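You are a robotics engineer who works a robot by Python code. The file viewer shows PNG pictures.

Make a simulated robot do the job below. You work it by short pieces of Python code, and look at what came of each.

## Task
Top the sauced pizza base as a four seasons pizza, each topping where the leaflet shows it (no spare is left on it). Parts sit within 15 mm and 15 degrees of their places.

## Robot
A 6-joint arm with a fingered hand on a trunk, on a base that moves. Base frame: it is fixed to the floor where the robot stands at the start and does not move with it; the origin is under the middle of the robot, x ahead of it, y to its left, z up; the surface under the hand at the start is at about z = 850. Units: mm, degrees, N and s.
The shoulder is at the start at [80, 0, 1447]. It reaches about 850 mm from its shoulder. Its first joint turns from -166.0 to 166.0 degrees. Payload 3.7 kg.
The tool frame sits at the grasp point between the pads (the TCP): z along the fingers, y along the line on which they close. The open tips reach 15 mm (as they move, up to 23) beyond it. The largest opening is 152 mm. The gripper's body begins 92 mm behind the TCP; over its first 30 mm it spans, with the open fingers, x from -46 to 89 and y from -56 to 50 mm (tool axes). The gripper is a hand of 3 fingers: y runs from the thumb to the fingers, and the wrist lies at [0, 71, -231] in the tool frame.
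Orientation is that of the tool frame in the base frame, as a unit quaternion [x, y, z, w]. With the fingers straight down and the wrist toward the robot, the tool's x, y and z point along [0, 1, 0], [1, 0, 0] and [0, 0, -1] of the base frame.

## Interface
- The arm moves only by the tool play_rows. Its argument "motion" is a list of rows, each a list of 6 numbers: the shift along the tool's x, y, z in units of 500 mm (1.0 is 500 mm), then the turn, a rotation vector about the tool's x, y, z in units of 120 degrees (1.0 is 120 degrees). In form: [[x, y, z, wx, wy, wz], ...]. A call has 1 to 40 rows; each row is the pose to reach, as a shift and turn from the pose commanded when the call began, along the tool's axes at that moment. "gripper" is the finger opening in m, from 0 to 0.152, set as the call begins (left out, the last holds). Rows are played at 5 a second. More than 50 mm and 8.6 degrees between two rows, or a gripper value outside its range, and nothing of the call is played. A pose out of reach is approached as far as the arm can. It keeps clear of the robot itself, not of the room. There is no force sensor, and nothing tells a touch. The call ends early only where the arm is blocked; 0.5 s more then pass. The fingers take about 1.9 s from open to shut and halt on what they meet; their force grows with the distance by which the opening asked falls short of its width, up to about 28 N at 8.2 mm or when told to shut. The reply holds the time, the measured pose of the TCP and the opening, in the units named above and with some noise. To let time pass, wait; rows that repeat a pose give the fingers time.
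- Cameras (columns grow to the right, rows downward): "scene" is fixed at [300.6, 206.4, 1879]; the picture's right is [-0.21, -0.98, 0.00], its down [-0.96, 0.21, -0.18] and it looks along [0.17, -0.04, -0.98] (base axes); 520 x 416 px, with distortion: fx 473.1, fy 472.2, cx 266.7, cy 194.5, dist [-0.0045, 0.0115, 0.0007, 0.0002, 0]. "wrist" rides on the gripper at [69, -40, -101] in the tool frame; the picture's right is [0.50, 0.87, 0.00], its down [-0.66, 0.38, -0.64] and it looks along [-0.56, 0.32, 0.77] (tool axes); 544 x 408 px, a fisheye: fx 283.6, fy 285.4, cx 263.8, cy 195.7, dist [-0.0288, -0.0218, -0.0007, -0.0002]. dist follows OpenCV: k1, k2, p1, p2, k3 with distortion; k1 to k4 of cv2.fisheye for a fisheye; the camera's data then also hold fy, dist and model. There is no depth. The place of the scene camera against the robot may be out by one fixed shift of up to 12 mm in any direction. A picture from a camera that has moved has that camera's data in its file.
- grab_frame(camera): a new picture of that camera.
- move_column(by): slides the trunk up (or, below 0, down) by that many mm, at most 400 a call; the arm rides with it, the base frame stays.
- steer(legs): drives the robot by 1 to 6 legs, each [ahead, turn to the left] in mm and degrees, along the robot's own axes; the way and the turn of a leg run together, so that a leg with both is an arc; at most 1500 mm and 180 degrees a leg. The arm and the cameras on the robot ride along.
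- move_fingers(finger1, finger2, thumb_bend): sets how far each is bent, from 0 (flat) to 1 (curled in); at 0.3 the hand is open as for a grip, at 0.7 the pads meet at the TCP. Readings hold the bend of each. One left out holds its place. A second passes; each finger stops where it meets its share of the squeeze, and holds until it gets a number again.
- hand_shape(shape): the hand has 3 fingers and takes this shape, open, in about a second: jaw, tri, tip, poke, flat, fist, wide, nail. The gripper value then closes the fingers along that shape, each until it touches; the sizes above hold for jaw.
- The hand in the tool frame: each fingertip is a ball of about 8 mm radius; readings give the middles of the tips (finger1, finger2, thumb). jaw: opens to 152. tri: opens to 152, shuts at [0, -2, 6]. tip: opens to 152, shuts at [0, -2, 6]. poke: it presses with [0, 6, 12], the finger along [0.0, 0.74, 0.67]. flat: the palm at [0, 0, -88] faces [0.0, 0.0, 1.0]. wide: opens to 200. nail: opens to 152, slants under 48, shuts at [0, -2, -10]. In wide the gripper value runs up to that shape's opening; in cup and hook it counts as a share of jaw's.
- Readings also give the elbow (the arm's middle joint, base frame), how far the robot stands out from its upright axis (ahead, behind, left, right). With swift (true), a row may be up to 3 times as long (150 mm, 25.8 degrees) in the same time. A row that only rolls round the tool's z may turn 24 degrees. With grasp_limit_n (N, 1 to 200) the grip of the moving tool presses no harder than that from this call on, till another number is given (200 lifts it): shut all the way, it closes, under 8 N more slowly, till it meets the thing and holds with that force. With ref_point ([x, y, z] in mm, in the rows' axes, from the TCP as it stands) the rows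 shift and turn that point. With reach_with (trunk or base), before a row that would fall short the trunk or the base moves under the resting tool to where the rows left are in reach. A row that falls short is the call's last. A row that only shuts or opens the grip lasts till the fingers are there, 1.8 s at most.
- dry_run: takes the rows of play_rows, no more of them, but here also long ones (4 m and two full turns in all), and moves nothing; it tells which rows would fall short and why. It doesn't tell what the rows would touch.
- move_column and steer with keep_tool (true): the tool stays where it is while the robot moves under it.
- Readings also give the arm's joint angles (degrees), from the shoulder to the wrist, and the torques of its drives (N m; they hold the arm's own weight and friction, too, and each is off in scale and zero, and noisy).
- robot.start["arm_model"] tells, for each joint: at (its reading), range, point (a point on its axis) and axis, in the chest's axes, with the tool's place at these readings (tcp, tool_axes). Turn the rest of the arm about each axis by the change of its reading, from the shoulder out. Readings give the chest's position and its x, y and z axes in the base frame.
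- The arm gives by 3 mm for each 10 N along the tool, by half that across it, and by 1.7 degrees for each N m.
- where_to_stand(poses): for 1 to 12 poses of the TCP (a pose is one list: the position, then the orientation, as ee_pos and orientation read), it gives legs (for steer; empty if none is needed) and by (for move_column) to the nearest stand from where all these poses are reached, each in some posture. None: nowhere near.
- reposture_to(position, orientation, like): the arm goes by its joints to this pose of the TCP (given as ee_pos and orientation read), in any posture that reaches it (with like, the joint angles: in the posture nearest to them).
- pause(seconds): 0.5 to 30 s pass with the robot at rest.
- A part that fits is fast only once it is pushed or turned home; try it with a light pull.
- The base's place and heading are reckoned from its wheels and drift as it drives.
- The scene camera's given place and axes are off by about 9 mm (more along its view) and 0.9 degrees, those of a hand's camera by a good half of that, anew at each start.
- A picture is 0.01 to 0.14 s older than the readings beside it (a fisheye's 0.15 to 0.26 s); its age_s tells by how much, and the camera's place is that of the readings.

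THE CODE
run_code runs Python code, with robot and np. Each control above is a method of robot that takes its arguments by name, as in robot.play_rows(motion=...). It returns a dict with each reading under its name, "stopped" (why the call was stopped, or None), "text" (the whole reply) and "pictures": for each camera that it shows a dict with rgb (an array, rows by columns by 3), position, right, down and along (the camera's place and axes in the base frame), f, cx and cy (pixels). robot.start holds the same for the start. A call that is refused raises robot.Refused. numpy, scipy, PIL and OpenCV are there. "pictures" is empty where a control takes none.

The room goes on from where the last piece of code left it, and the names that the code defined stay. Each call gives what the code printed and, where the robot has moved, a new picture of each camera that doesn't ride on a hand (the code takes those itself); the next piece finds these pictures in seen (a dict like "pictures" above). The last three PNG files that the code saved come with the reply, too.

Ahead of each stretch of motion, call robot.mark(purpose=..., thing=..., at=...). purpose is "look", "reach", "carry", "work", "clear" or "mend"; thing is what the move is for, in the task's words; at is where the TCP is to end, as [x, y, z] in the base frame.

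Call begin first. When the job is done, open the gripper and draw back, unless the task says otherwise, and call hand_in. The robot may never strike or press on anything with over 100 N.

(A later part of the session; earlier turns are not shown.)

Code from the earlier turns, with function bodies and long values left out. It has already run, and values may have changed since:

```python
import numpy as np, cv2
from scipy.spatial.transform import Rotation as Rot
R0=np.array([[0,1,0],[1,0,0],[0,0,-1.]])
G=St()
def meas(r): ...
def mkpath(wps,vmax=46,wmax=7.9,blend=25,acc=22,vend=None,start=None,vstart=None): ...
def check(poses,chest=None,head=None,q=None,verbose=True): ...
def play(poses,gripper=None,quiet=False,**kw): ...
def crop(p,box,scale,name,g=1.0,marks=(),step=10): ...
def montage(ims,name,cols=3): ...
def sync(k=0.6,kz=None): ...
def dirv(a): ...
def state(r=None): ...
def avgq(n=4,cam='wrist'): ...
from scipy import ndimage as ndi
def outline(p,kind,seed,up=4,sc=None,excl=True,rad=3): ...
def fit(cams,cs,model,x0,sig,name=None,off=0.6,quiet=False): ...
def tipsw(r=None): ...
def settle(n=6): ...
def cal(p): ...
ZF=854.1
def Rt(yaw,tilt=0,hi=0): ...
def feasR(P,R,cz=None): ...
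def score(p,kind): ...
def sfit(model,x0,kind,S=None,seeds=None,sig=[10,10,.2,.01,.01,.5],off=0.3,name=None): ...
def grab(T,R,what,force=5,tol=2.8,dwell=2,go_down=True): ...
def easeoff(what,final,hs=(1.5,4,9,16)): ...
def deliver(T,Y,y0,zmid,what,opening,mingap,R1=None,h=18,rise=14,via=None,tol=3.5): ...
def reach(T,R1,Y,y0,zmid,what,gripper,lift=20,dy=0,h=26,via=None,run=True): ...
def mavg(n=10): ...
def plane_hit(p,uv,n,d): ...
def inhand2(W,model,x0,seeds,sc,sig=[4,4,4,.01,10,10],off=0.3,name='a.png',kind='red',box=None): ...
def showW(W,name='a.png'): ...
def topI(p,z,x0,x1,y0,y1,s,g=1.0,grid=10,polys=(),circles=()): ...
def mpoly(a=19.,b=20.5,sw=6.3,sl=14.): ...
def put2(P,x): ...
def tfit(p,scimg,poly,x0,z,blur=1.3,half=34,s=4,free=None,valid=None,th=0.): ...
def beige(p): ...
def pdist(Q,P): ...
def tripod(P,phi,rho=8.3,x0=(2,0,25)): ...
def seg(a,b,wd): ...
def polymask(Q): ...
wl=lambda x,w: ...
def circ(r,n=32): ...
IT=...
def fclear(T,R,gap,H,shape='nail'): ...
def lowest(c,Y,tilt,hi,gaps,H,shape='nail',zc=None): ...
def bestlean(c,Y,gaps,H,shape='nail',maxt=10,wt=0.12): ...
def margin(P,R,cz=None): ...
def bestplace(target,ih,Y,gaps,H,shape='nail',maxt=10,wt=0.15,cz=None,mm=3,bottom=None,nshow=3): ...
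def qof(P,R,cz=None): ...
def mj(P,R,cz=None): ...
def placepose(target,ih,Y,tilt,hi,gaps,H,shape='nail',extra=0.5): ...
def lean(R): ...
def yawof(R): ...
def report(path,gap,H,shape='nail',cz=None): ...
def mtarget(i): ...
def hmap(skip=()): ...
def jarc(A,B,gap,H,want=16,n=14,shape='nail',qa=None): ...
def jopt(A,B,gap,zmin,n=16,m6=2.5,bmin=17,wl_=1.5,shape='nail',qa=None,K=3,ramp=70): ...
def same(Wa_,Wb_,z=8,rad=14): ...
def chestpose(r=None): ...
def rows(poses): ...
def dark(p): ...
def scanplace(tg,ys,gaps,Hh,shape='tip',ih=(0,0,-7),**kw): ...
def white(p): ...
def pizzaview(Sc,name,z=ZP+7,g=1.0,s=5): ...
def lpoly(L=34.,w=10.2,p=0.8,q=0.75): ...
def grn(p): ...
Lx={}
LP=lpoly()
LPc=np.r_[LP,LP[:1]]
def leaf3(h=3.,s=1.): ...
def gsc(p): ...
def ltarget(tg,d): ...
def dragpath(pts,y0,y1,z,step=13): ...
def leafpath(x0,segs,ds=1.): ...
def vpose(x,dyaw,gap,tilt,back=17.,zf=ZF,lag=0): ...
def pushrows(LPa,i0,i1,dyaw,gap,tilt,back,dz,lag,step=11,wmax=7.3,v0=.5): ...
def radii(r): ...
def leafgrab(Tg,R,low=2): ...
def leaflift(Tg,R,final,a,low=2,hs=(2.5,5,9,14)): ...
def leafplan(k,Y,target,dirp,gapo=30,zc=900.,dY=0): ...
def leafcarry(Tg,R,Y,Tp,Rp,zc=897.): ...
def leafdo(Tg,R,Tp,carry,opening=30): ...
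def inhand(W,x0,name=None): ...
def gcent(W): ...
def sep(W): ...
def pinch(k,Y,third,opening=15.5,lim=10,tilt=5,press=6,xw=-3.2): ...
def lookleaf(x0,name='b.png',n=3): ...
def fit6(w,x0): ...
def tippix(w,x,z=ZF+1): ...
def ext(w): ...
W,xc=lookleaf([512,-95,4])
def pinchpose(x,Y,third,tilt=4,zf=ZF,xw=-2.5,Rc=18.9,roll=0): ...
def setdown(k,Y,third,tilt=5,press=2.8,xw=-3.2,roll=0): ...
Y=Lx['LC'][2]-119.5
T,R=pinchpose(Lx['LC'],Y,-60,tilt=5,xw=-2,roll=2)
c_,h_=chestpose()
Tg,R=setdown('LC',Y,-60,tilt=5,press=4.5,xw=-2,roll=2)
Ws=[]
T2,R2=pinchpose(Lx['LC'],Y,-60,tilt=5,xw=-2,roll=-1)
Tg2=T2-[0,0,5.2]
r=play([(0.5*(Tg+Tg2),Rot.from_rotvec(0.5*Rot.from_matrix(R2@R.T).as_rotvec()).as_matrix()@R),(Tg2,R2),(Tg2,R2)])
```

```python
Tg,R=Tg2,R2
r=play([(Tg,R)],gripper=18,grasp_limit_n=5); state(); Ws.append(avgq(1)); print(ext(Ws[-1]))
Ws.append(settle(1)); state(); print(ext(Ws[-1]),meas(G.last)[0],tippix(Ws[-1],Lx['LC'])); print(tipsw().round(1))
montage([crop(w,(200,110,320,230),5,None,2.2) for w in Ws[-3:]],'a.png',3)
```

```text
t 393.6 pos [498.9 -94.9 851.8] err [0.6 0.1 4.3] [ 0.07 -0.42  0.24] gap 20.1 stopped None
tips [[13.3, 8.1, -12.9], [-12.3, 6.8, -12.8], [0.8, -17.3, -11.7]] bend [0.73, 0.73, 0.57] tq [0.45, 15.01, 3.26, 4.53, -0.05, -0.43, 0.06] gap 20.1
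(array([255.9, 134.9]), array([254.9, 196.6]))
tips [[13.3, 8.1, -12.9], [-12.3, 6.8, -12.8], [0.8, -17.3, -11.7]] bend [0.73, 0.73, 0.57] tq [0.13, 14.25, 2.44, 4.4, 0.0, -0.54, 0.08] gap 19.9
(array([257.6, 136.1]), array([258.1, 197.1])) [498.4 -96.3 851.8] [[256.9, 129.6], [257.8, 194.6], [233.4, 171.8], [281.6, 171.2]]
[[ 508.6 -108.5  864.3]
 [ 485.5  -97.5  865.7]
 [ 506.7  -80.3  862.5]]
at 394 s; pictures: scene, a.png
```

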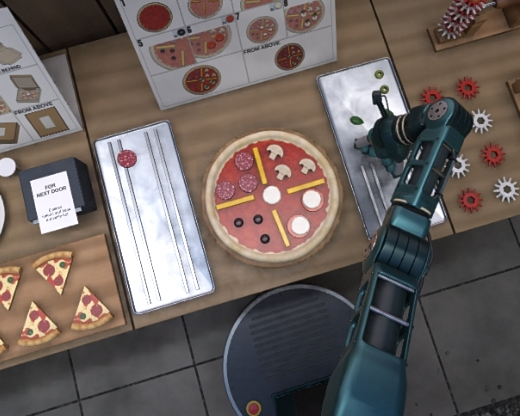

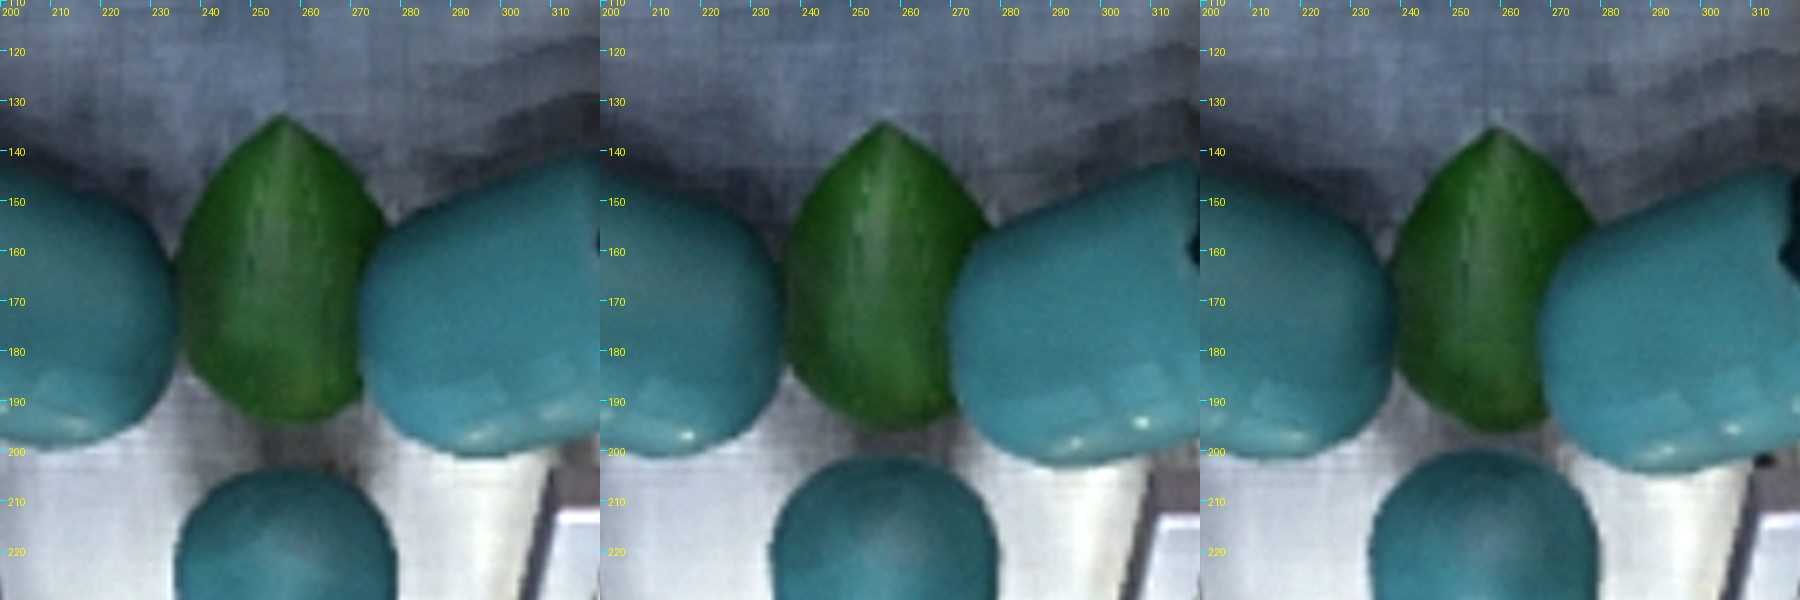

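```python
robot.mark(purpose='mend',thing='basil leaf',at=[float(v) for v in np.round(Tg+[0,0,16])])
r=play([(Tg+[0,0,2],R),(Tg+[0,0,5],R),(Tg+[0,0,10],R),(Tg+[0,0,16],R)],gripper=30.5,grasp_limit_n=200)
W,xc=lookleaf([509,-95,6]); state(); Lx['LC']=xc; IT['LC']=(LP,xc,ZF+5)
Y=Lx['LC'][2]-119; T,R_=pinchpose(Lx['LC'],Y,-60,tilt=5,xw=-2.5); print(fclear(T,R_,30,hmap(('LC',))),mj(T-[0,0,3],R_))
```

```text
t 395.3 pos [497.3 -96.  864.7] err [-1.  -1.   1.2] [ 0.11 -0.2   0.24] gap 29.8 stopped None
fit [ 5.081e+02 -9.580e+01  8.551e+02  7.900e+00 -3.000e-01 -1.000e-01
  3.000e+00  1.000e+00] med res 0.16 n 184
tips [[20.7, 11.3, -10.2], [-19.9, 12.3, -10.0], [0.0, -24.3, -10.5]] bend [0.67, 0.68, 0.54] tq [-0.08, 18.39, 2.88, 5.68, 0.65, -0.46, 0.0] gap 29.8
(array([-0.7630469 ,  2.23307898, -0.76821743]), array([[ 510.7590004 , -115.46922184,  861.82056967],
       [ 473.71628143, -101.12364115,  864.82744279],
       [ 504.57879331,  -76.11436139,  861.82056967]])) J6  12 b27
at 396 s; pictures: scene, b.png
```

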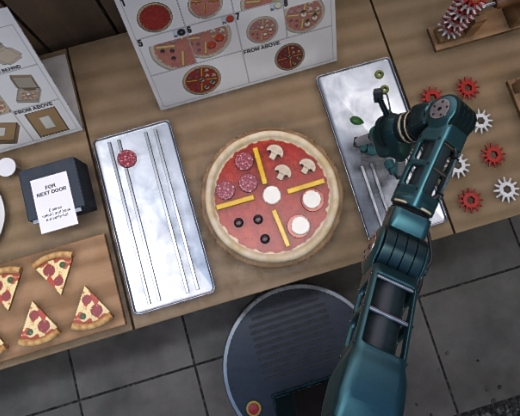

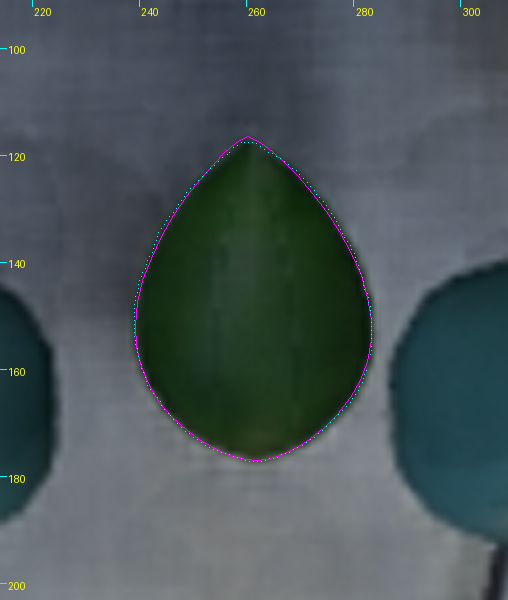

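```python
sync(0.7,0.0001)
Lx['LC'][:2]+=1.0*dirv(Lx['LC'][2]+90)[:2]
Tg,R=setdown('LC',Y,-60,tilt=5,press=3.2,xw=-2.5)
r=play([(Tg,R)],gripper=18.5,grasp_limit_n=5); state(); Ws=[avgq(1)]
robot.mark(purpose='carry',thing='basil leaf',at=[449,178,884])
r=play([(Tg+[0,0,h],R) for h in (1.4,2.8,4.2,6,9,13)]); state(); Ws.append(avgq(1))
for w in Ws: print(ext(w))
montage([crop(w,(200,100,320,220),6,None,2.2) for w in Ws],'a.png',2)
```

```text
n 4 q end [  42.   49.    0.   41.   36. -103.   80.] min [  42.   48.    0.   41.   36. -105.   80.] max [  42.   49.    0.   45.   36. -103.   82.]
t 397.2 pos [496.4 -96.9 852.5] err [ 1.1 -0.2  3. ] [-0.2  -0.1  -0.14] gap 30.5 stopped None
tips [[20.7, 11.3, -10.2], [-19.9, 12.3, -10.0], [-0.5, -22.7, -10.8]] bend [0.67, 0.68, 0.54] tq [0.09, 16.87, 2.9, 4.61, 0.24, -0.18, -0.03] gap 30.5
[[ 512.4 -114.8  861.7]
 [ 474.3 -101.   864.5]
 [ 505.   -75.4  862.2]] rho [10.6 17.2  9.5] dJ2 -1.5
t 397.9 pos [496.5 -97.2 852.1] err [ 1.2 -0.5  2.6] [-0.15  0.13 -0.14] gap 22.1 stopped None
tips [[16.8, 10.0, -11.2], [-13.7, 7.5, -11.1], [0.1, -18.2, -11.4]] bend [0.7, 0.72, 0.56] tq [-0.37, 16.24, 2.93, 4.85, 0.36, -0.66, 0.03] gap 22.1
t 399.4 pos [494.8 -97.5 862.1] err [-0.5 -0.8 -0.4] [-0.13  0.24 -0.03] gap 18.5 stopped None
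tips [[15.1, 8.6, -9.6], [-15.4, 9.3, -9.5], [-0.1, -18.3, -10.1]] bend [0.71, 0.71, 0.57] tq [-0.32, 18.03, 3.11, 5.68, 0.72, -0.57, 0.05] gap 18.5
(array([256.9, 133.6]), array([255.4, 195.9]))
(array([261.1, 129.4]), array([256.4, 188.6]))
at 399 s; pictures: scene, a.png
```

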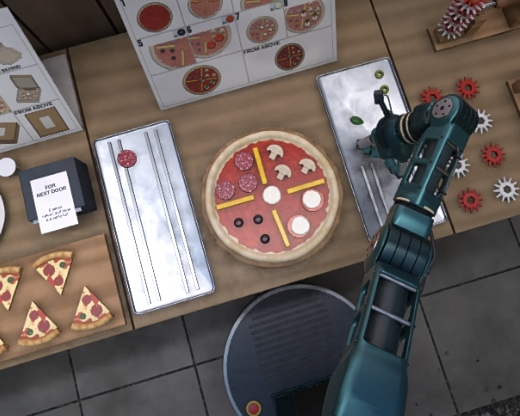

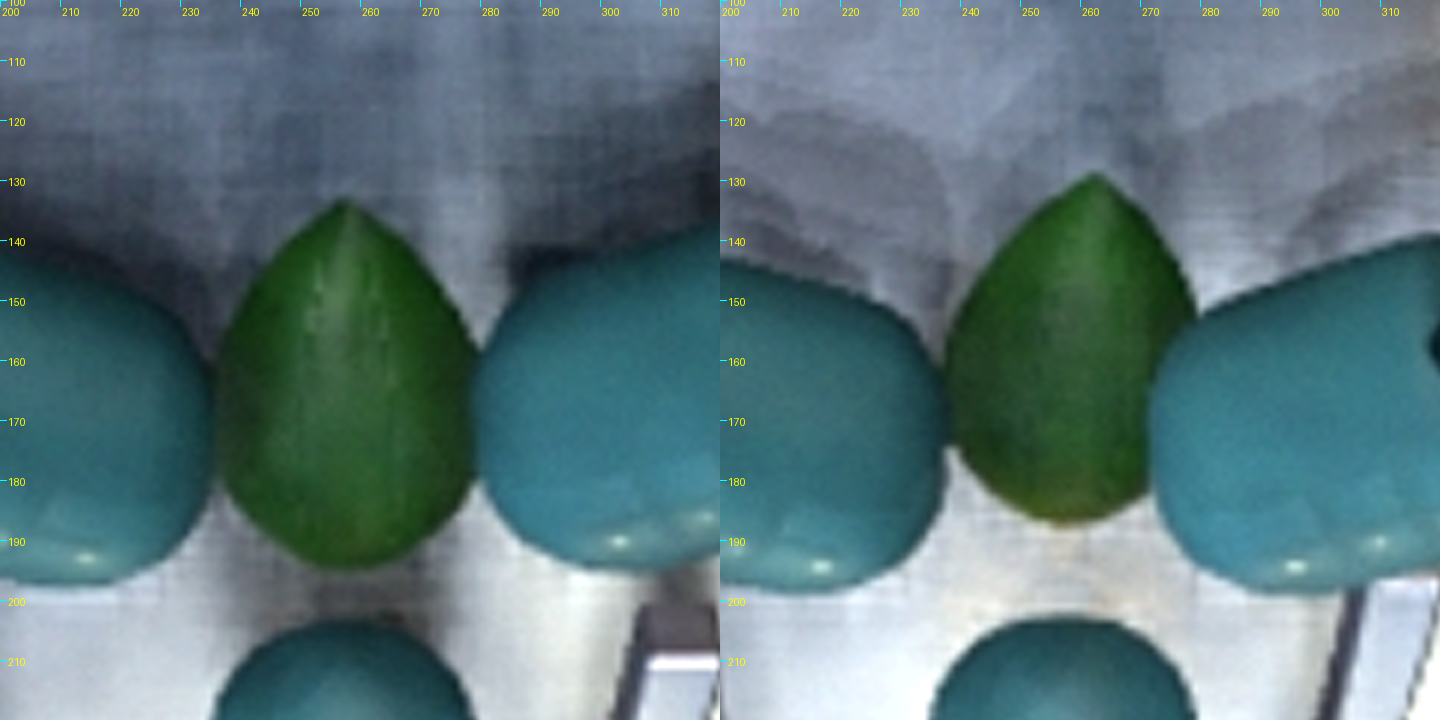

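```python
robot.mark(purpose='mend',thing='basil leaf',at=[float(v) for v in np.round(G.P+[0,0,1])])
r=play([(G.P+[0,0,1],R)],gripper=29,grasp_limit_n=200)
W,xc=lookleaf([508,-98,4]); state(); Lx['LC']=xc; IT['LC']=(LP,xc,ZF+5)
Y=Lx['LC'][2]-119; T,R_=pinchpose(Lx['LC'],Y,-60,tilt=5,xw=-2.5); print(fclear(T,R_,28,hmap(('LC',))),mj(T-[0,0,3],R_))
showW(W,'a.png')
```

```text
t 400.1 pos [493.7 -97.8 864.5] err [-1.6 -1.1  1. ] [-0.13  0.24 -0.03] gap 28.1 stopped None
fit [ 5.033e+02 -9.590e+01  8.551e+02  3.100e+00 -2.000e-01 -1.000e-01
  3.000e+00  1.000e+00] med res 0.19 n 185
tips [[19.4, 10.9, -9.8], [-20.7, 13.1, -10.1], [-0.5, -23.2, -9.9]] bend [0.68, 0.68, 0.54] tq [-0.5, 18.12, 2.76, 5.31, 0.66, -0.51, -0.03] gap 28.4
(array([-0.7307635 ,  2.15678894, -0.73578554]), array([[ 503.70688322, -114.9761445 ,  861.86414754],
       [ 469.56480076,  -98.30143232,  864.74028705],
       [ 501.00622915,  -76.96685001,  861.86414754]])) J6  12 b34
at 401 s; pictures: scene, b.png, a.png
```

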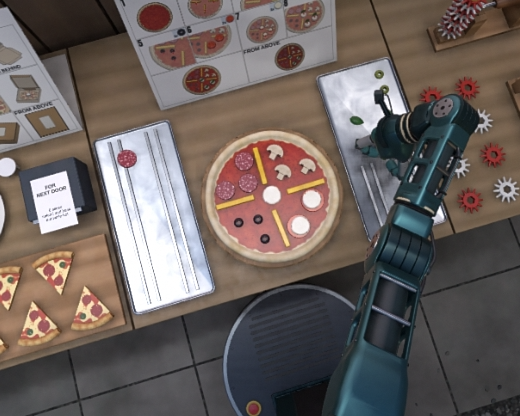

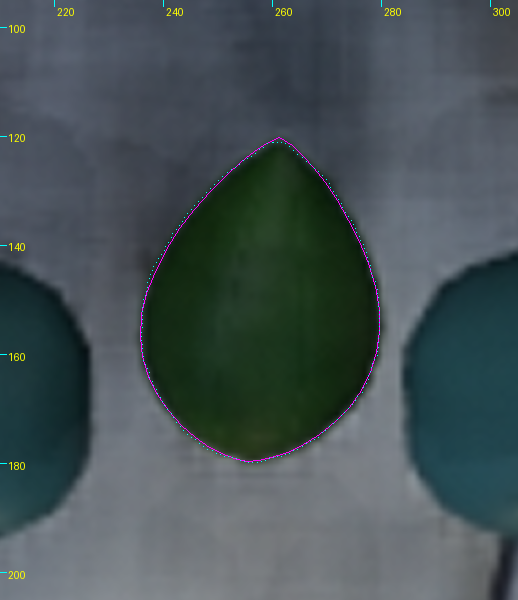

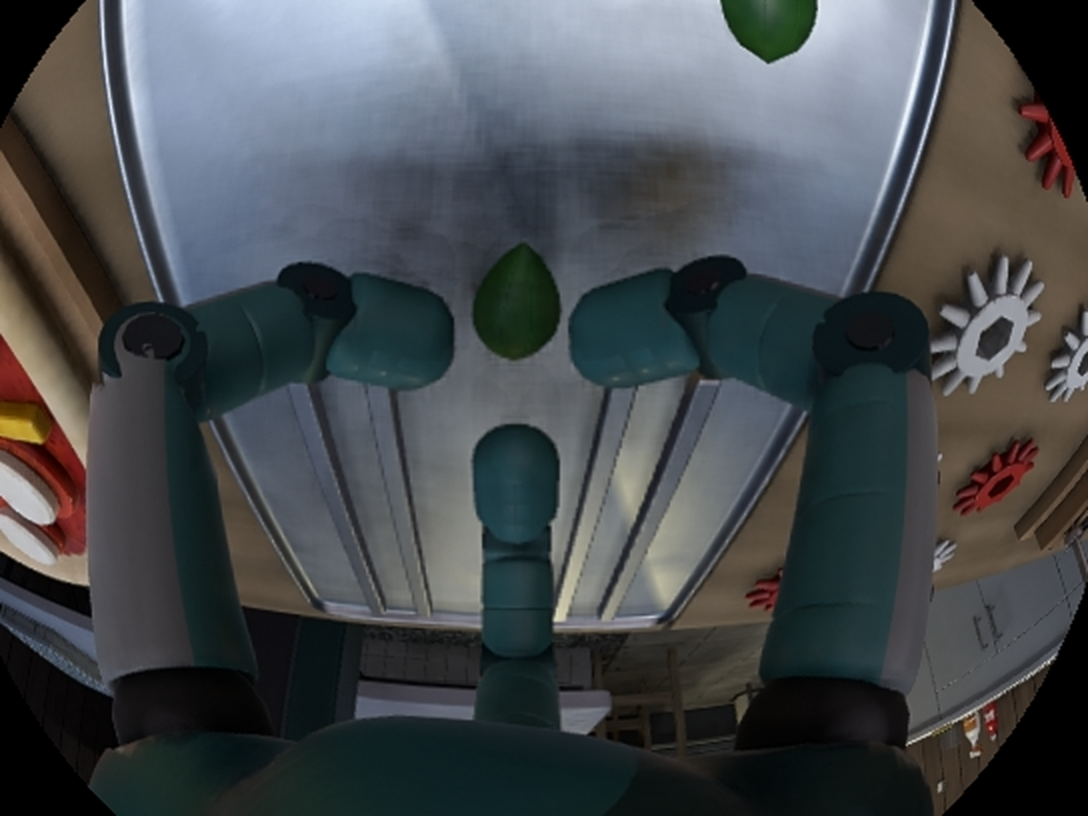

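```python
sync(0.6,0.0001)
Tg,R=setdown('LC',Y,-60,tilt=4,press=2.8,xw=-3.5)
r=play([(Tg,R)],gripper=14,grasp_limit_n=1); state(); Ws=[avgq(1)]; print(ext(Ws[-1]),tippix(Ws[-1],Lx['LC']))
Ws.append(settle(1)); state(); print(ext(Ws[-1]))
montage([crop(w,(200,100,320,220),6,None,2.2) for w in Ws],'a.png',2)
```

```text
n 5 q end [  43.   45.    0.   49.   38. -103.   85.] min [  43.   45.    0.   49.   37. -106.   85.] max [  43.   47.    0.   52.   38. -103.   87.]
t 401.7 pos [490.5 -94.8 853.1] err [0.8 2.1 3.4] [-0.24 -0.11 -0.07] gap 28.8 stopped None
tips [[19.4, 10.9, -9.8], [-20.7, 13.1, -10.1], [-0.6, -22.6, -10.0]] bend [0.68, 0.68, 0.54] tq [-0.26, 15.39, 3.03, 4.73, 0.41, -0.5, 0.03] gap 28.8
[[ 503.8 -113.   862.2]
 [ 466.9  -97.4  864.8]
 [ 500.5  -74.1  862.3]] rho [ 7.  19.4 11.8] dJ2 -2.7
t 402.6 pos [490.7 -94.7 853. ] err [1.  2.2 3.3] [-0.23 -0.11  0.04] gap 20.3 stopped None
tips [[15.9, 9.3, -10.2], [-16.8, 8.2, -9.6], [-0.3, -16.7, -10.3]] bend [0.71, 0.71, 0.57] tq [-0.36, 15.88, 2.98, 4.59, 0.43, -0.44, 0.04] gap 20.3
(array([255.6, 142.9]), array([266.4, 218.1])) [[261.0, 126.4], [260.8, 191.8], [236.9, 168.5], [284.7, 168.5]]
tips [[14.5, 9.2, -10.0], [-16.8, 8.2, -9.6], [-0.6, -18.2, -10.1]] bend [0.71, 0.71, 0.57] tq [-0.29, 15.86, 3.03, 4.86, 0.44, -0.51, 0.06] gap 20.2
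(array([252.6, 146.1]), array([262.9, 214.1]))
at 403 s; pictures: scene, a.png
```

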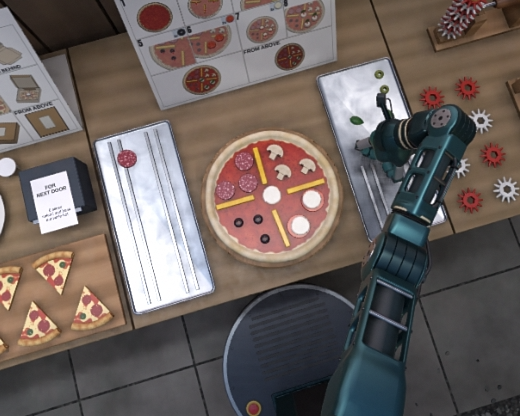

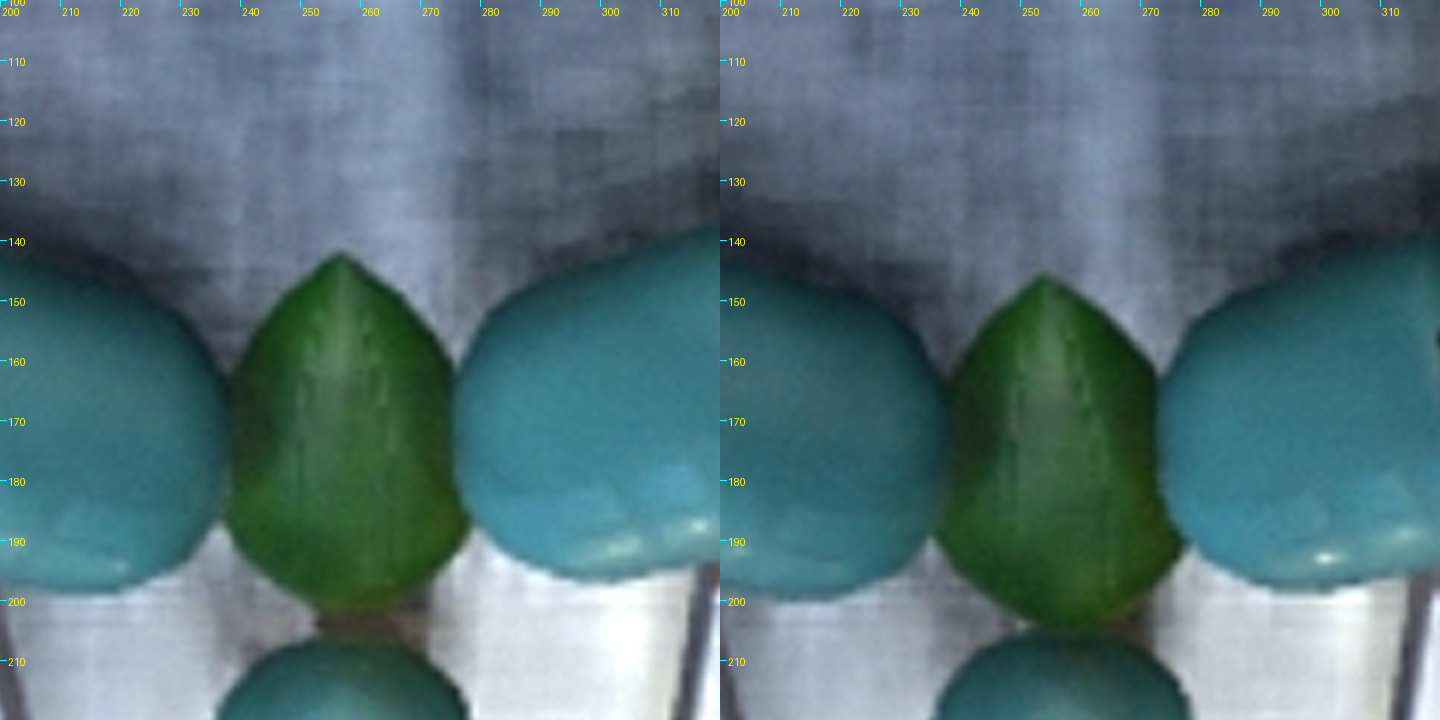

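```python
robot.mark(purpose='carry',thing='basil leaf',at=[449,178,884])
r=play([(Tg+[0,0,h],R) for h in (1.4,2.8,4.2,6,9,13)]); state(); Ws=[avgq(1)]
Ws.append(settle(1)); state(); Ws.append(settle(1)); state()
for w in Ws: print(ext(w))
montage([crop(w,(200,110,320,230),5,None,2.2) for w in Ws],'a.png',3)
```

```text
t 404.7 pos [490.7 -95.7 863.9] err [1.  1.2 1.2] [-0.2   0.01  0.15] gap 18.1 stopped None
tips [[14.4, 7.9, -9.6], [-14.4, 8.7, -9.9], [1.2, -16.3, -9.9]] bend [0.71, 0.71, 0.58] tq [-0.08, 17.2, 3.08, 5.29, 0.67, -0.48, 0.02] gap 18.1
tips [[14.7, 7.9, -9.9], [-14.4, 7.9, -9.4], [0.4, -15.8, -9.2]] bend [0.72, 0.72, 0.58] tq [-0.34, 17.5, 2.62, 5.47, 0.7, -0.54, 0.04] gap 16.0
tips [[14.7, 7.9, -9.9], [-14.4, 7.9, -9.4], [0.0, -15.0, -9.7]] bend [0.72, 0.72, 0.59] tq [-0.23, 17.65, 3.13, 5.7, 0.66, -0.43, 0.01] gap 15.3
(array([249.9, 132.1]), array([254.6, 189.4]))
(array([250.4, 129.9]), array([253.4, 186.9]))
(array([250.6, 129.6]), array([253.9, 186.9]))
at 406 s; pictures: scene, a.png
```

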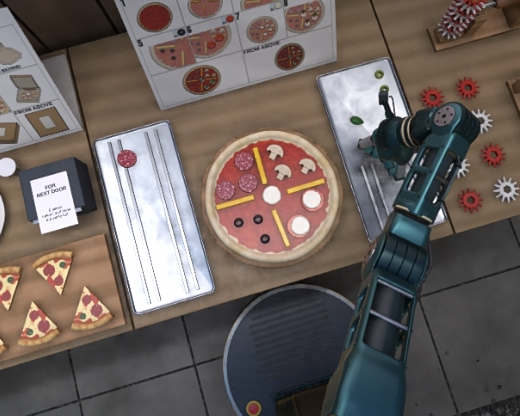

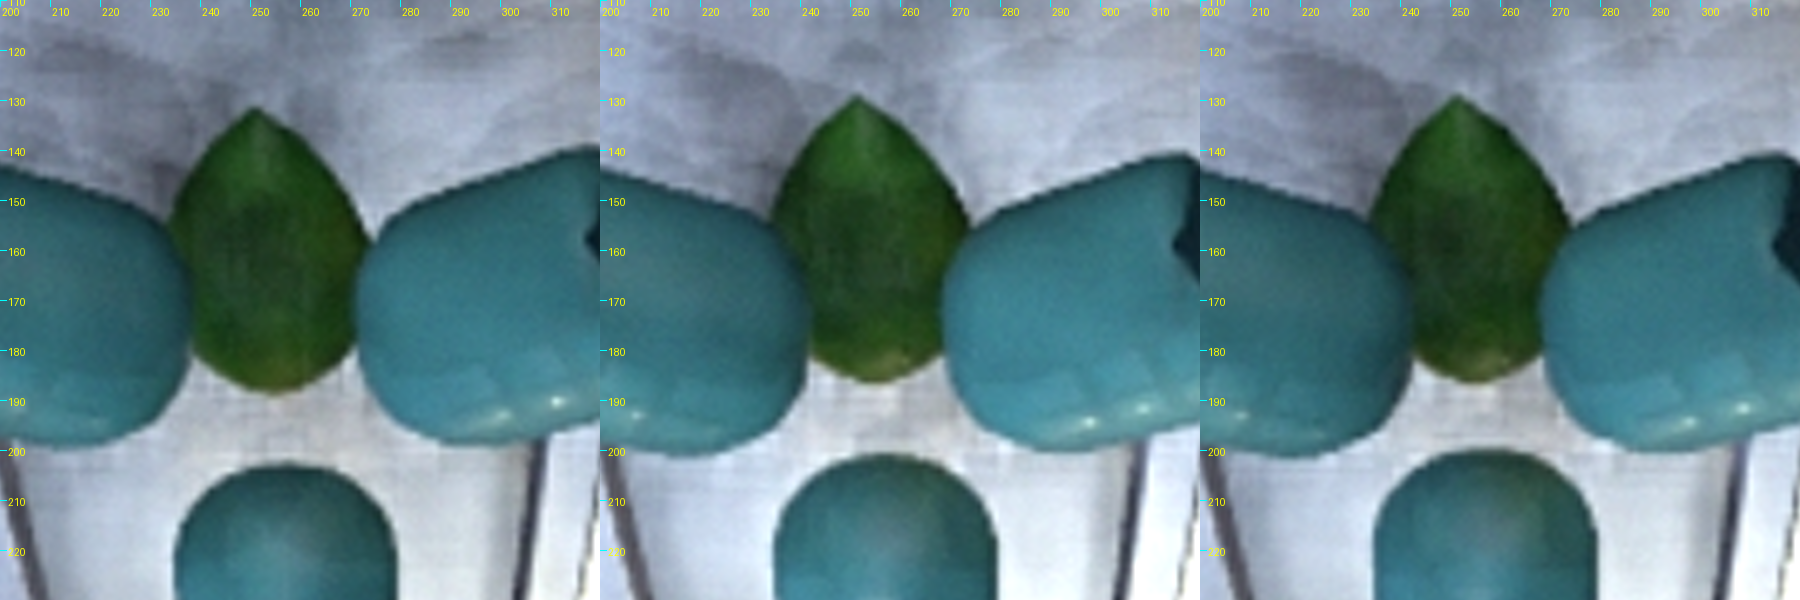

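```python
def leafedge(w,seed=(255.,165)):
    a=w['rgb'].astype(np.float32); cw=outline(w,'green',np.array(seed),sc=gsc(w),excl=False)
    f=(a[...,2]>0.85*a[...,1])&(a[...,0]<0.72*a[...,1]); f=ndi.binary_dilation(ndi.binary_opening(f,iterations=2),iterations=4)
    return cw[~f[np.round(cw[:,1]).astype(int),np.round(cw[:,0]).astype(int)]]
W=avgq(3); pw=cal(W); cw=leafedge(W)
xc=fit([pw],[cw],leaf3,[494,-95,ZF+1,8,0,0,3,1],[4,4,.5,35,1,1,1.5,.005],'b.png',off=.2)[[0,1,3]]
Lx['LC']=xc; IT['LC']=(LP,xc,ZF+5); H=hmap(('LC',))
for dx in (0,10,20,28):
    x=xc+[dx,0.12*dx,0]; T,R_=pinchpose(x,x[2]-120,-60,tilt=4,xw=1.5,zf=ZF+1.5); print(dx,T.round(1),fclear(T,R_,24,H)[0].round(1),mj(T,R_))
topI(pw,ZF+6,440,540,-160,-30,6,g=1.4,grid=10,polys=[put2(LPc,xc)]).save('a.png')
```

```text
fit [ 4.951e+02 -9.400e+01  8.550e+02  5.900e+00 -7.000e-01  1.000e-01
  3.000e+00  1.000e+00] med res 0.14 n 97
0 [486.6 -94.9 854. ] [0.9 3.  0.9] J6   9 b38
10 [496.6 -93.7 854. ] [0.9 3.  0.9] J6  12 b33
20 [506.6 -92.5 854. ] [0.9 3.  0.9] J6  14 b29
28 [514.6 -91.5 854. ] [0.9 3.  0.9] J6  16 b24
at 406 s; pictures: b.png, a.png
```

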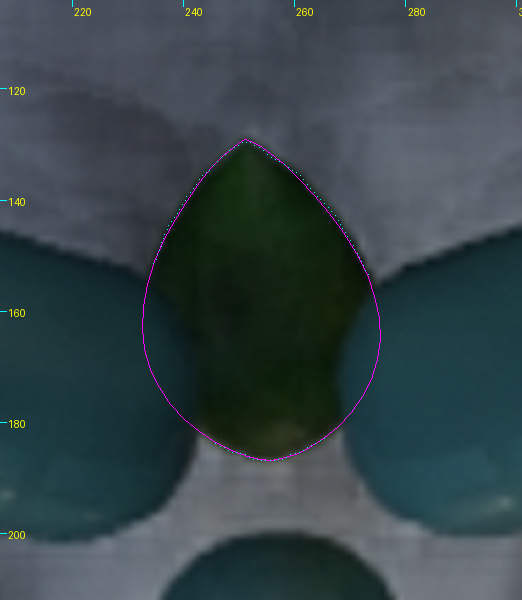

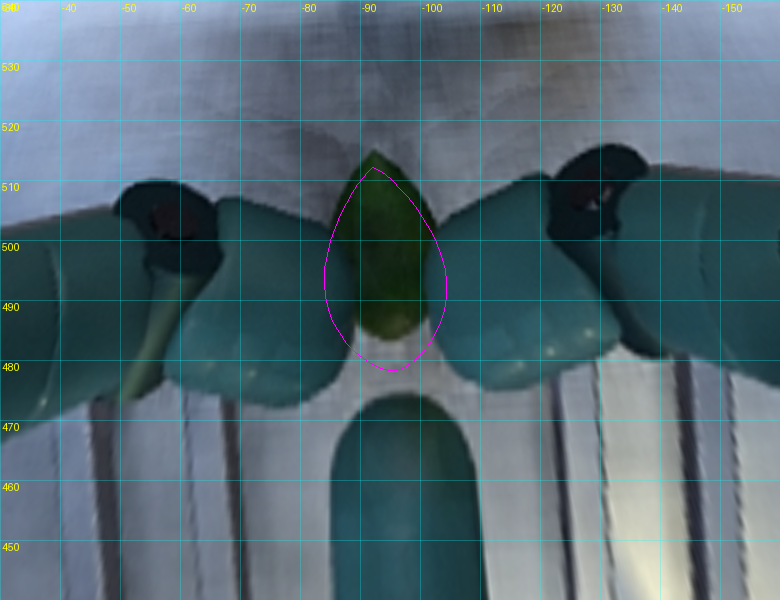

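```python
Y=Lx['LC'][2]-120; T,R=pinchpose(Lx['LC'],Y,-60,tilt=4,xw=-3.5); sync(0.7,0.0001)
robot.mark(purpose='reach',thing='basil leaf',at=[float(v) for v in np.round(T)])
Th=np.r_[T[:2],853.0]
r=play([(Th+[0,0,10],R),(Th+[0,0,10],R),(Th+[0,0,9],R)],gripper=28,grasp_limit_n=200)
r=play([(Th+[0,0,5],R),(Th+[0,0,1.5],R),(Th,R)]); state(); t=tipsw(); print(t.round(1),'rho',pdist(t[:,:2],put2(LP,Lx['LC']))[0].round(1))
W=avgq(1); crop(W,(200,100,320,220),6,'a.png',2.2)
```

```text
t 406.4 pos [482.4 -95.8 865. ] err [ 0.8 -0.4  3. ] [-0.26  0.03 -0.19] gap 27.4 stopped None
t 407.3 pos [482.4 -96.  854.5] err [ 0.8 -0.6  1.5] [-0.26  0.03 -0.19] gap 27.6 stopped None
tips [[18.6, 10.7, -9.9], [-19.0, 10.2, -9.6], [-0.3, -22.1, -9.4]] bend [0.69, 0.69, 0.54] tq [-0.23, 17.02, 2.9, 6.26, 0.63, -0.4, 0.05] gap 27.6
[[ 495.6 -113.3  863.7]
 [ 461.6  -97.4  865.6]
 [ 491.8  -75.6  863. ]] rho [ 9.1 16.7  8.5]
at 407 s; pictures: scene, a.png
```

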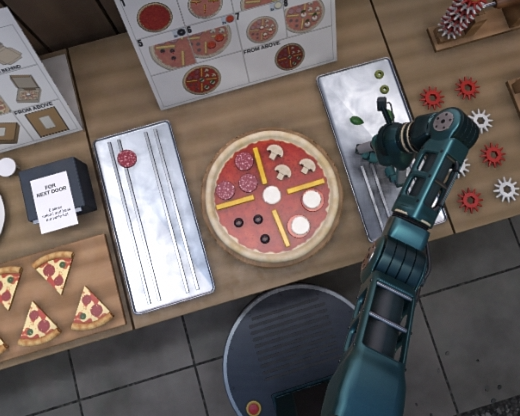

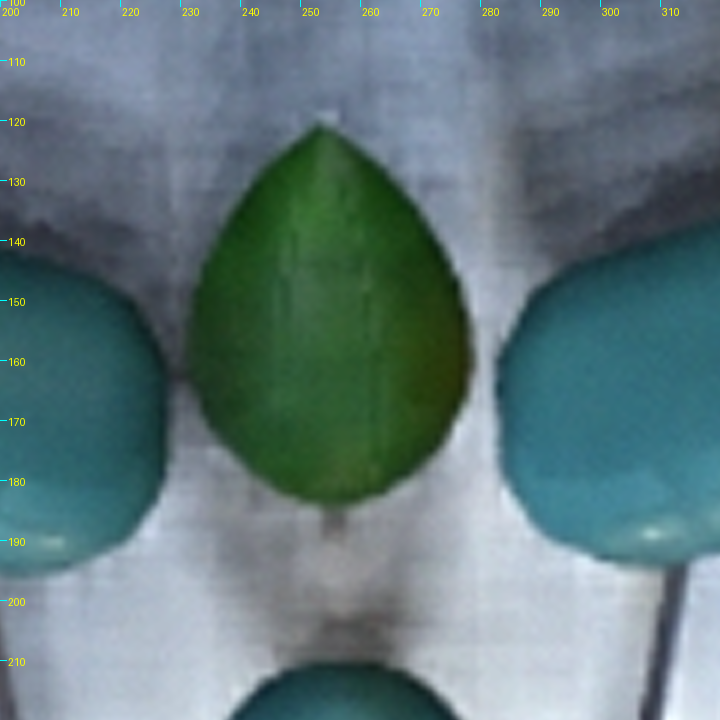

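```python
import inspect
W=avgq(6)
print(type(W), W.keys() if hasattr(W,'keys') else None)
from PIL import Image
Image.fromarray(np.clip(W['rgb'],0,255).astype(np.uint8)).resize((1088,816),Image.LANCZOS).save('a.png')
state(); print(tipsw().round(1)); print(Lx)
S=avgq(6,'scene'); Image.fromarray(np.clip(S['rgb'],0,255).astype(np.uint8)).resize((1300,1040),Image.LANCZOS).save('b.png')
```

```text
<class 'dict'> dict_keys(['position', 'right', 'down', 'along', 'f', 'cx', 'cy', 'fy', 'dist', 'model', 'age_s', 'rgb'])
tips [[18.6, 10.7, -9.9], [-19.0, 10.2, -9.6], [-0.3, -22.1, -9.4]] bend [0.69, 0.69, 0.54] tq [-0.23, 17.02, 2.9, 6.26, 0.63, -0.4, 0.05] gap 27.6
[[ 495.6 -113.3  863.7]
 [ 461.6  -97.4  865.6]
 [ 491.8  -75.6  863. ]]
{'A': array([ 615.06246574,  -11.74930639, -116.65367679]), 'B': array([ 587.09203252, -130.25941445,   12.69858748]), 'C': array([ 366.64340048, -118.25356256,  -21.92416143]), 'LC': array([495.14262419, -94.00301398,   5.9340927 ]), 'LA': array([ 587.95392025,  -57.07149793, -118.64631694]), 'LB': array([ 584.82995315, -132.36897942,   13.36408999])}
at 407 s; pictures: a.png, b.png
```

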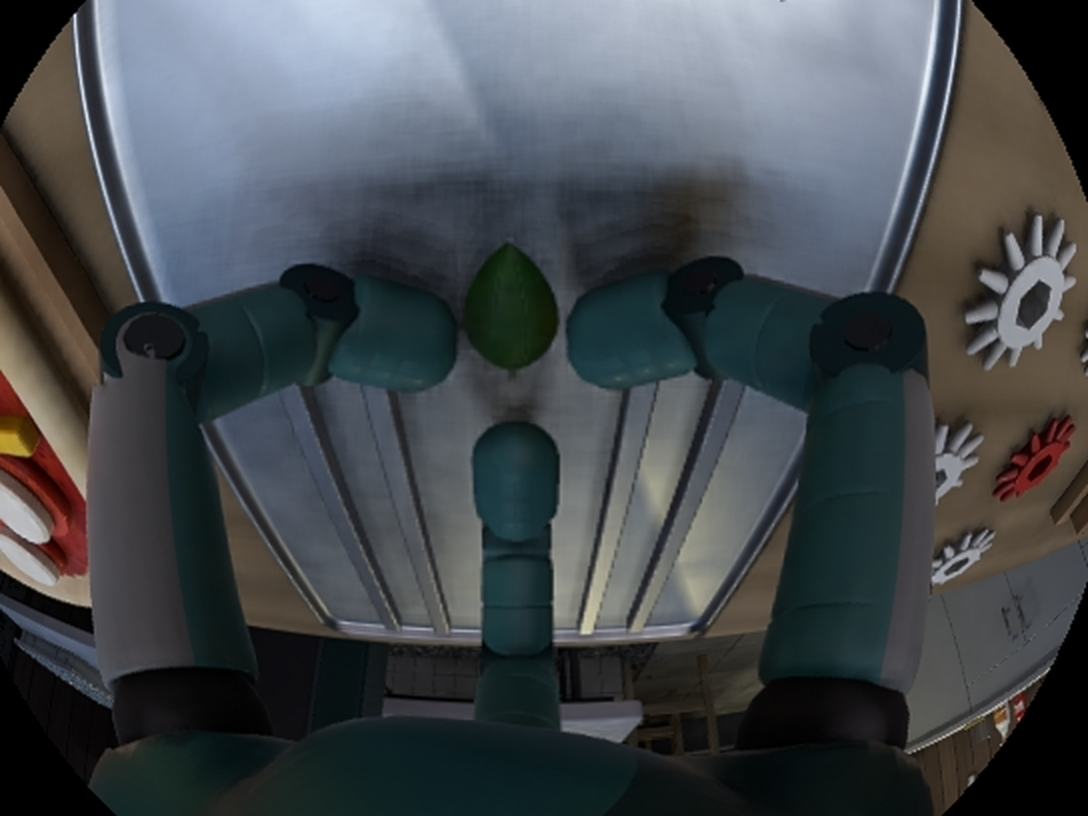

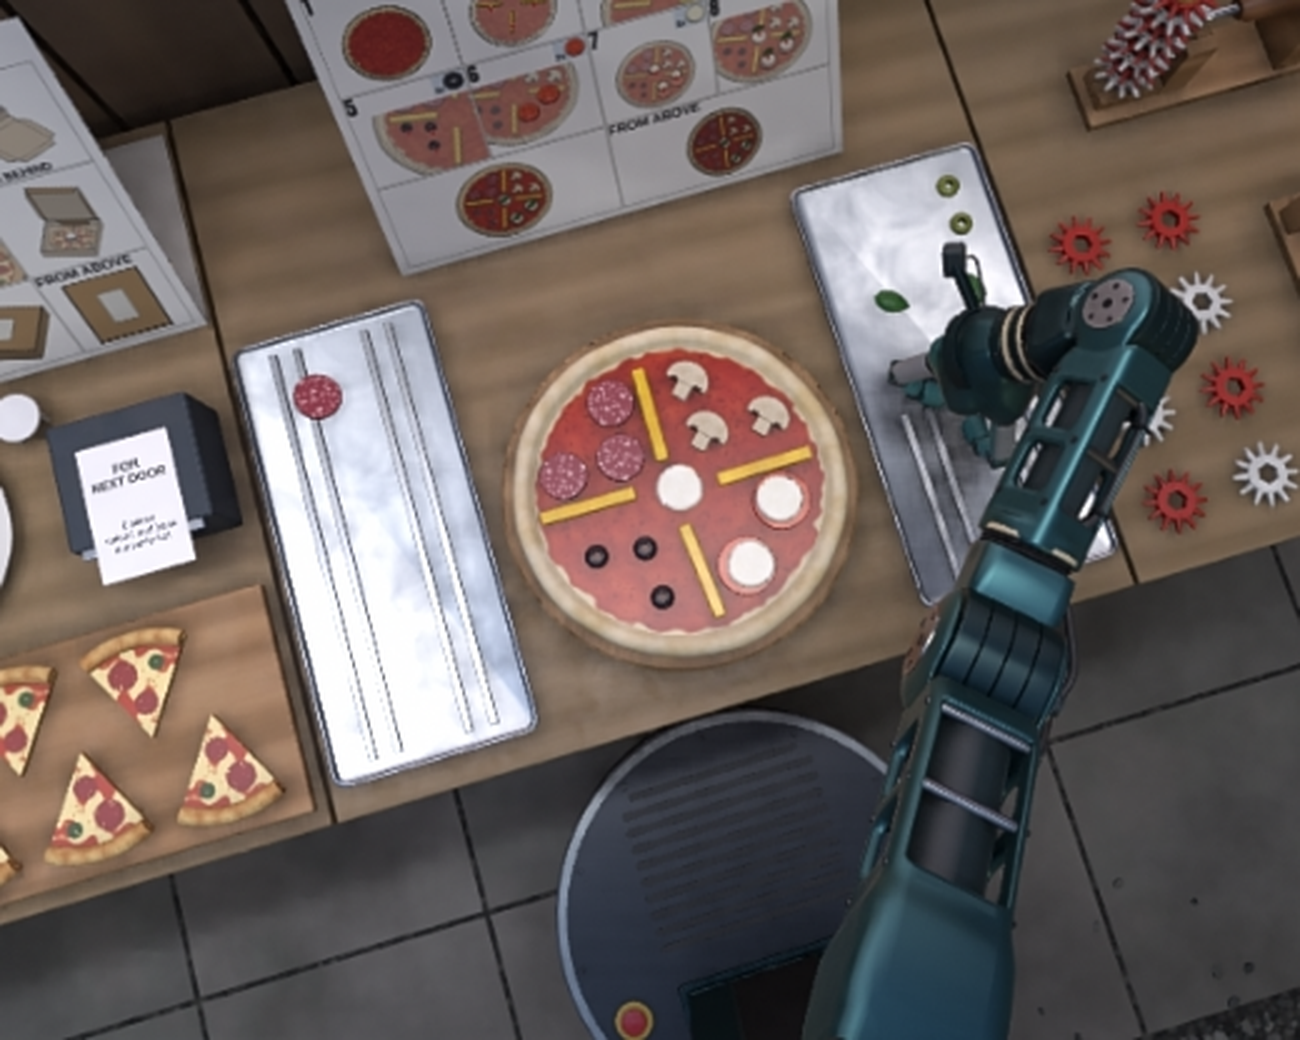

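```python
robot.mark(purpose='reach',thing='basil leaf',at=[float(v) for v in np.round(Th)])
Th2=Th-[0,0,0.5]
ims=[crop(W,(200,110,320,230),5,None,2.2)]
r=play([(Th2,R)],gripper=14,grasp_limit_n=1); state(); print(tipsw().round(1))
w=settle(4); state(); print(tipsw().round(1), ext(w)); ims.append(crop(w,(200,110,320,230),5,None,2.2))
w=settle(4); state(); print(tipsw().round(1), ext(w)); ims.append(crop(w,(200,110,320,230),5,None,2.2))
montage(ims,'a.png',3)
```

```text
t 408.1 pos [483.1 -95.9 853.9] err [ 1.5 -0.5  1.4] [-0.26  0.03 -0.19] gap 20.7 stopped None
tips [[16.0, 9.2, -9.8], [-15.7, 9.2, -9.9], [-0.7, -17.5, -9.4]] bend [0.71, 0.71, 0.57] tq [0.03, 17.52, 3.13, 5.75, 0.71, -0.51, 0.02] gap 20.7
[[ 494.6 -110.8  863.1]
 [ 465.7  -97.7  865.1]
 [ 490.3  -79.6  862.6]]
tips [[14.3, 8.5, -9.3], [-13.4, 7.6, -10.4], [-0.7, -17.5, -9.4]] bend [0.72, 0.72, 0.57] tq [0.01, 17.06, 2.87, 6.19, 0.65, -0.53, 0.07] gap 18.2
[[ 493.3 -109.3  862.9]
 [ 468.5  -97.1  865.6]
 [ 490.3  -79.5  862.8]] (array([254.1, 126.6]), array([256.1, 190.4]))
tips [[14.3, 8.5, -9.3], [-13.4, 7.6, -10.4], [-0.7, -17.5, -9.4]] bend [0.72, 0.72, 0.57] tq [-0.48, 17.15, 2.85, 5.06, 0.67, -0.55, 0.02] gap 18.1
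[[ 493.3 -109.3  862.9]
 [ 468.5  -97.1  865.6]
 [ 490.3  -79.5  862.8]] (array([254.1, 126.9]), array([263.4, 208.1]))
at 409 s; pictures: scene, a.png
```

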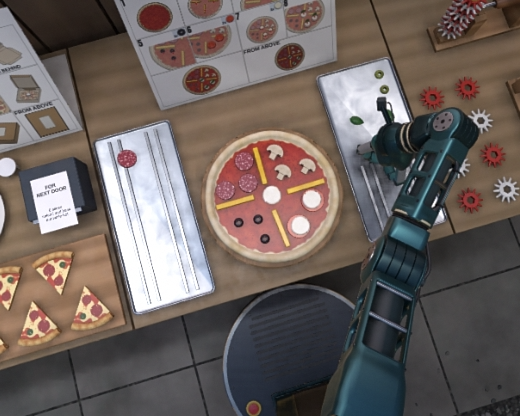

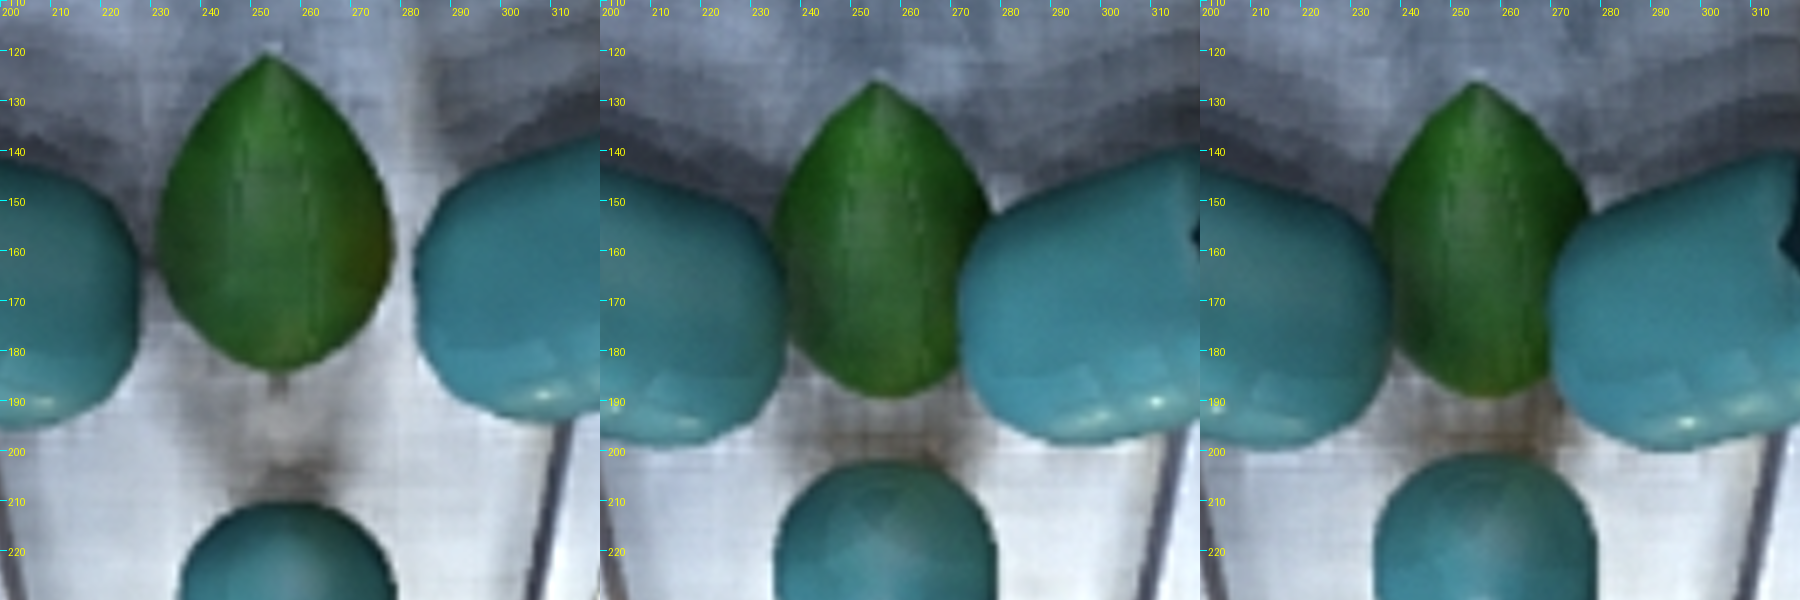

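```python
robot.mark(purpose='carry',thing='basil leaf',at=[457,168,884])
ims=[ims[-1]]
r=play([(Th2+[0,0,1.5],R),(Th2+[0,0,4],R),(Th2+[0,0,7],R)]); state(); print(tipsw().round(1))
w=avgq(4); print(ext(w)); ims.append(crop(w,(200,110,320,230),5,None,2.2))
montage(ims,'a.png',3)
```

```text
t 410.3 pos [482.2 -96.5 861.9] err [ 0.6 -1.1  2.4] [-0.29 -0.08 -0.3 ] gap 17.3 stopped None
tips [[14.3, 8.5, -9.3], [-13.2, 8.2, -10.1], [0.0, -17.3, -10.5]] bend [0.72, 0.72, 0.57] tq [0.01, 17.69, 3.51, 5.05, 0.63, -0.45, -0.04] gap 17.3
[[ 492.3 -110.   870.7]
 [ 467.5  -98.4  873. ]
 [ 490.   -80.6  871.7]]
(array([253.6, 120.6]), array([255.9, 183.1]))
at 410 s; pictures: scene, a.png
```

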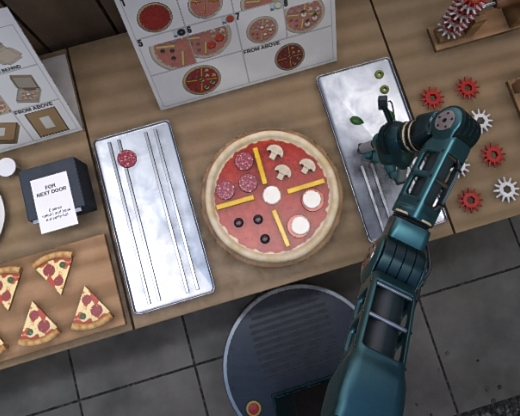

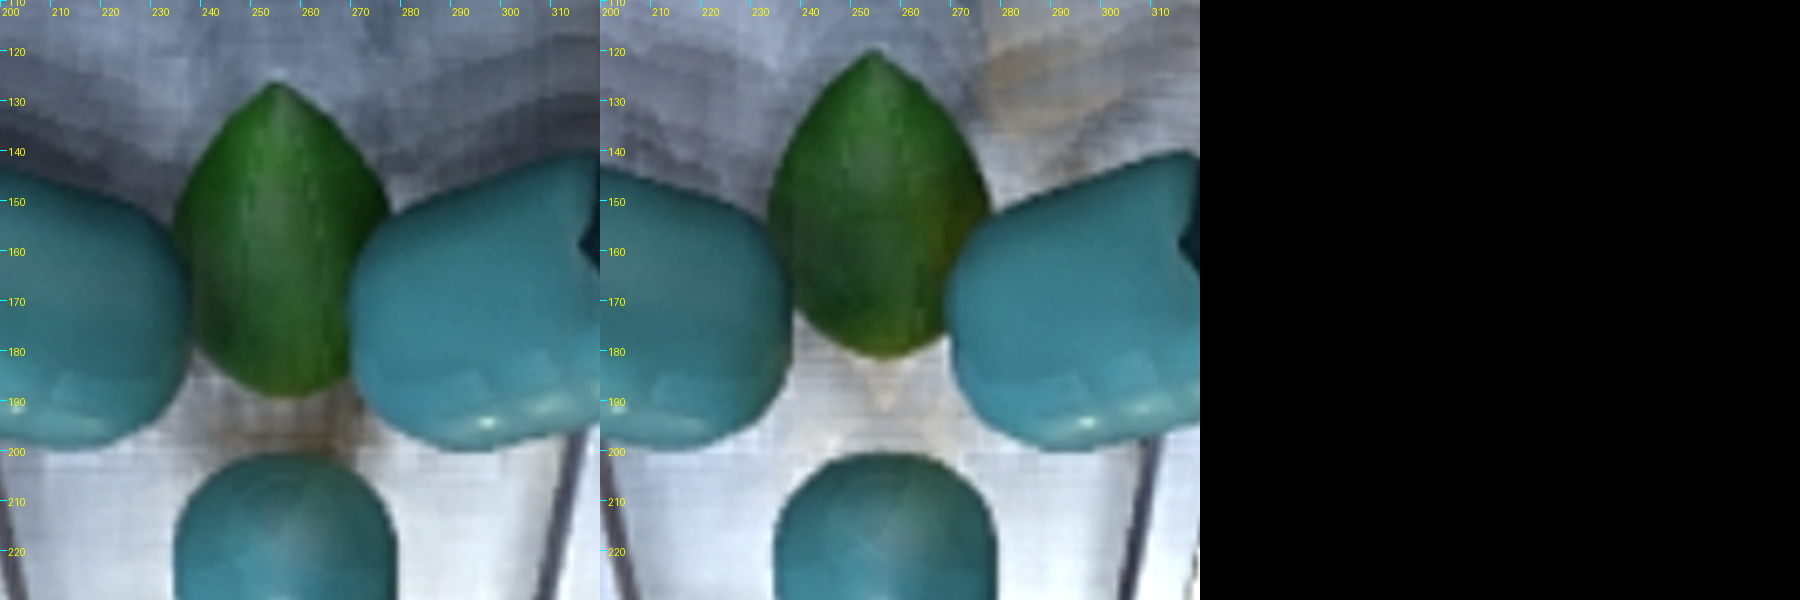

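```python
w=settle(4); state(); print(tipsw().round(1), ext(w)); ims.append(crop(w,(200,110,320,230),5,None,2.2))
montage(ims,'a.png',3); print(tippix(w,Lx['LC']))
```

```text
tips [[12.6, 7.9, -10.3], [-13.2, 8.2, -10.1], [0.0, -17.3, -10.5]] bend [0.72, 0.72, 0.57] tq [-0.66, 17.89, 3.07, 5.81, 0.69, -0.46, 0.02] gap 16.9
[[ 491.1 -108.8  871.1]
 [ 467.5  -98.4  872.5]
 [ 490.   -80.6  871.1]] (array([253.9, 118.9]), array([254.6, 180.9]))
[[254.0, 114.5], [256.2, 178.4], [232.7, 155.8], [278.2, 155.0]]
at 411 s; pictures: scene, a.png
```

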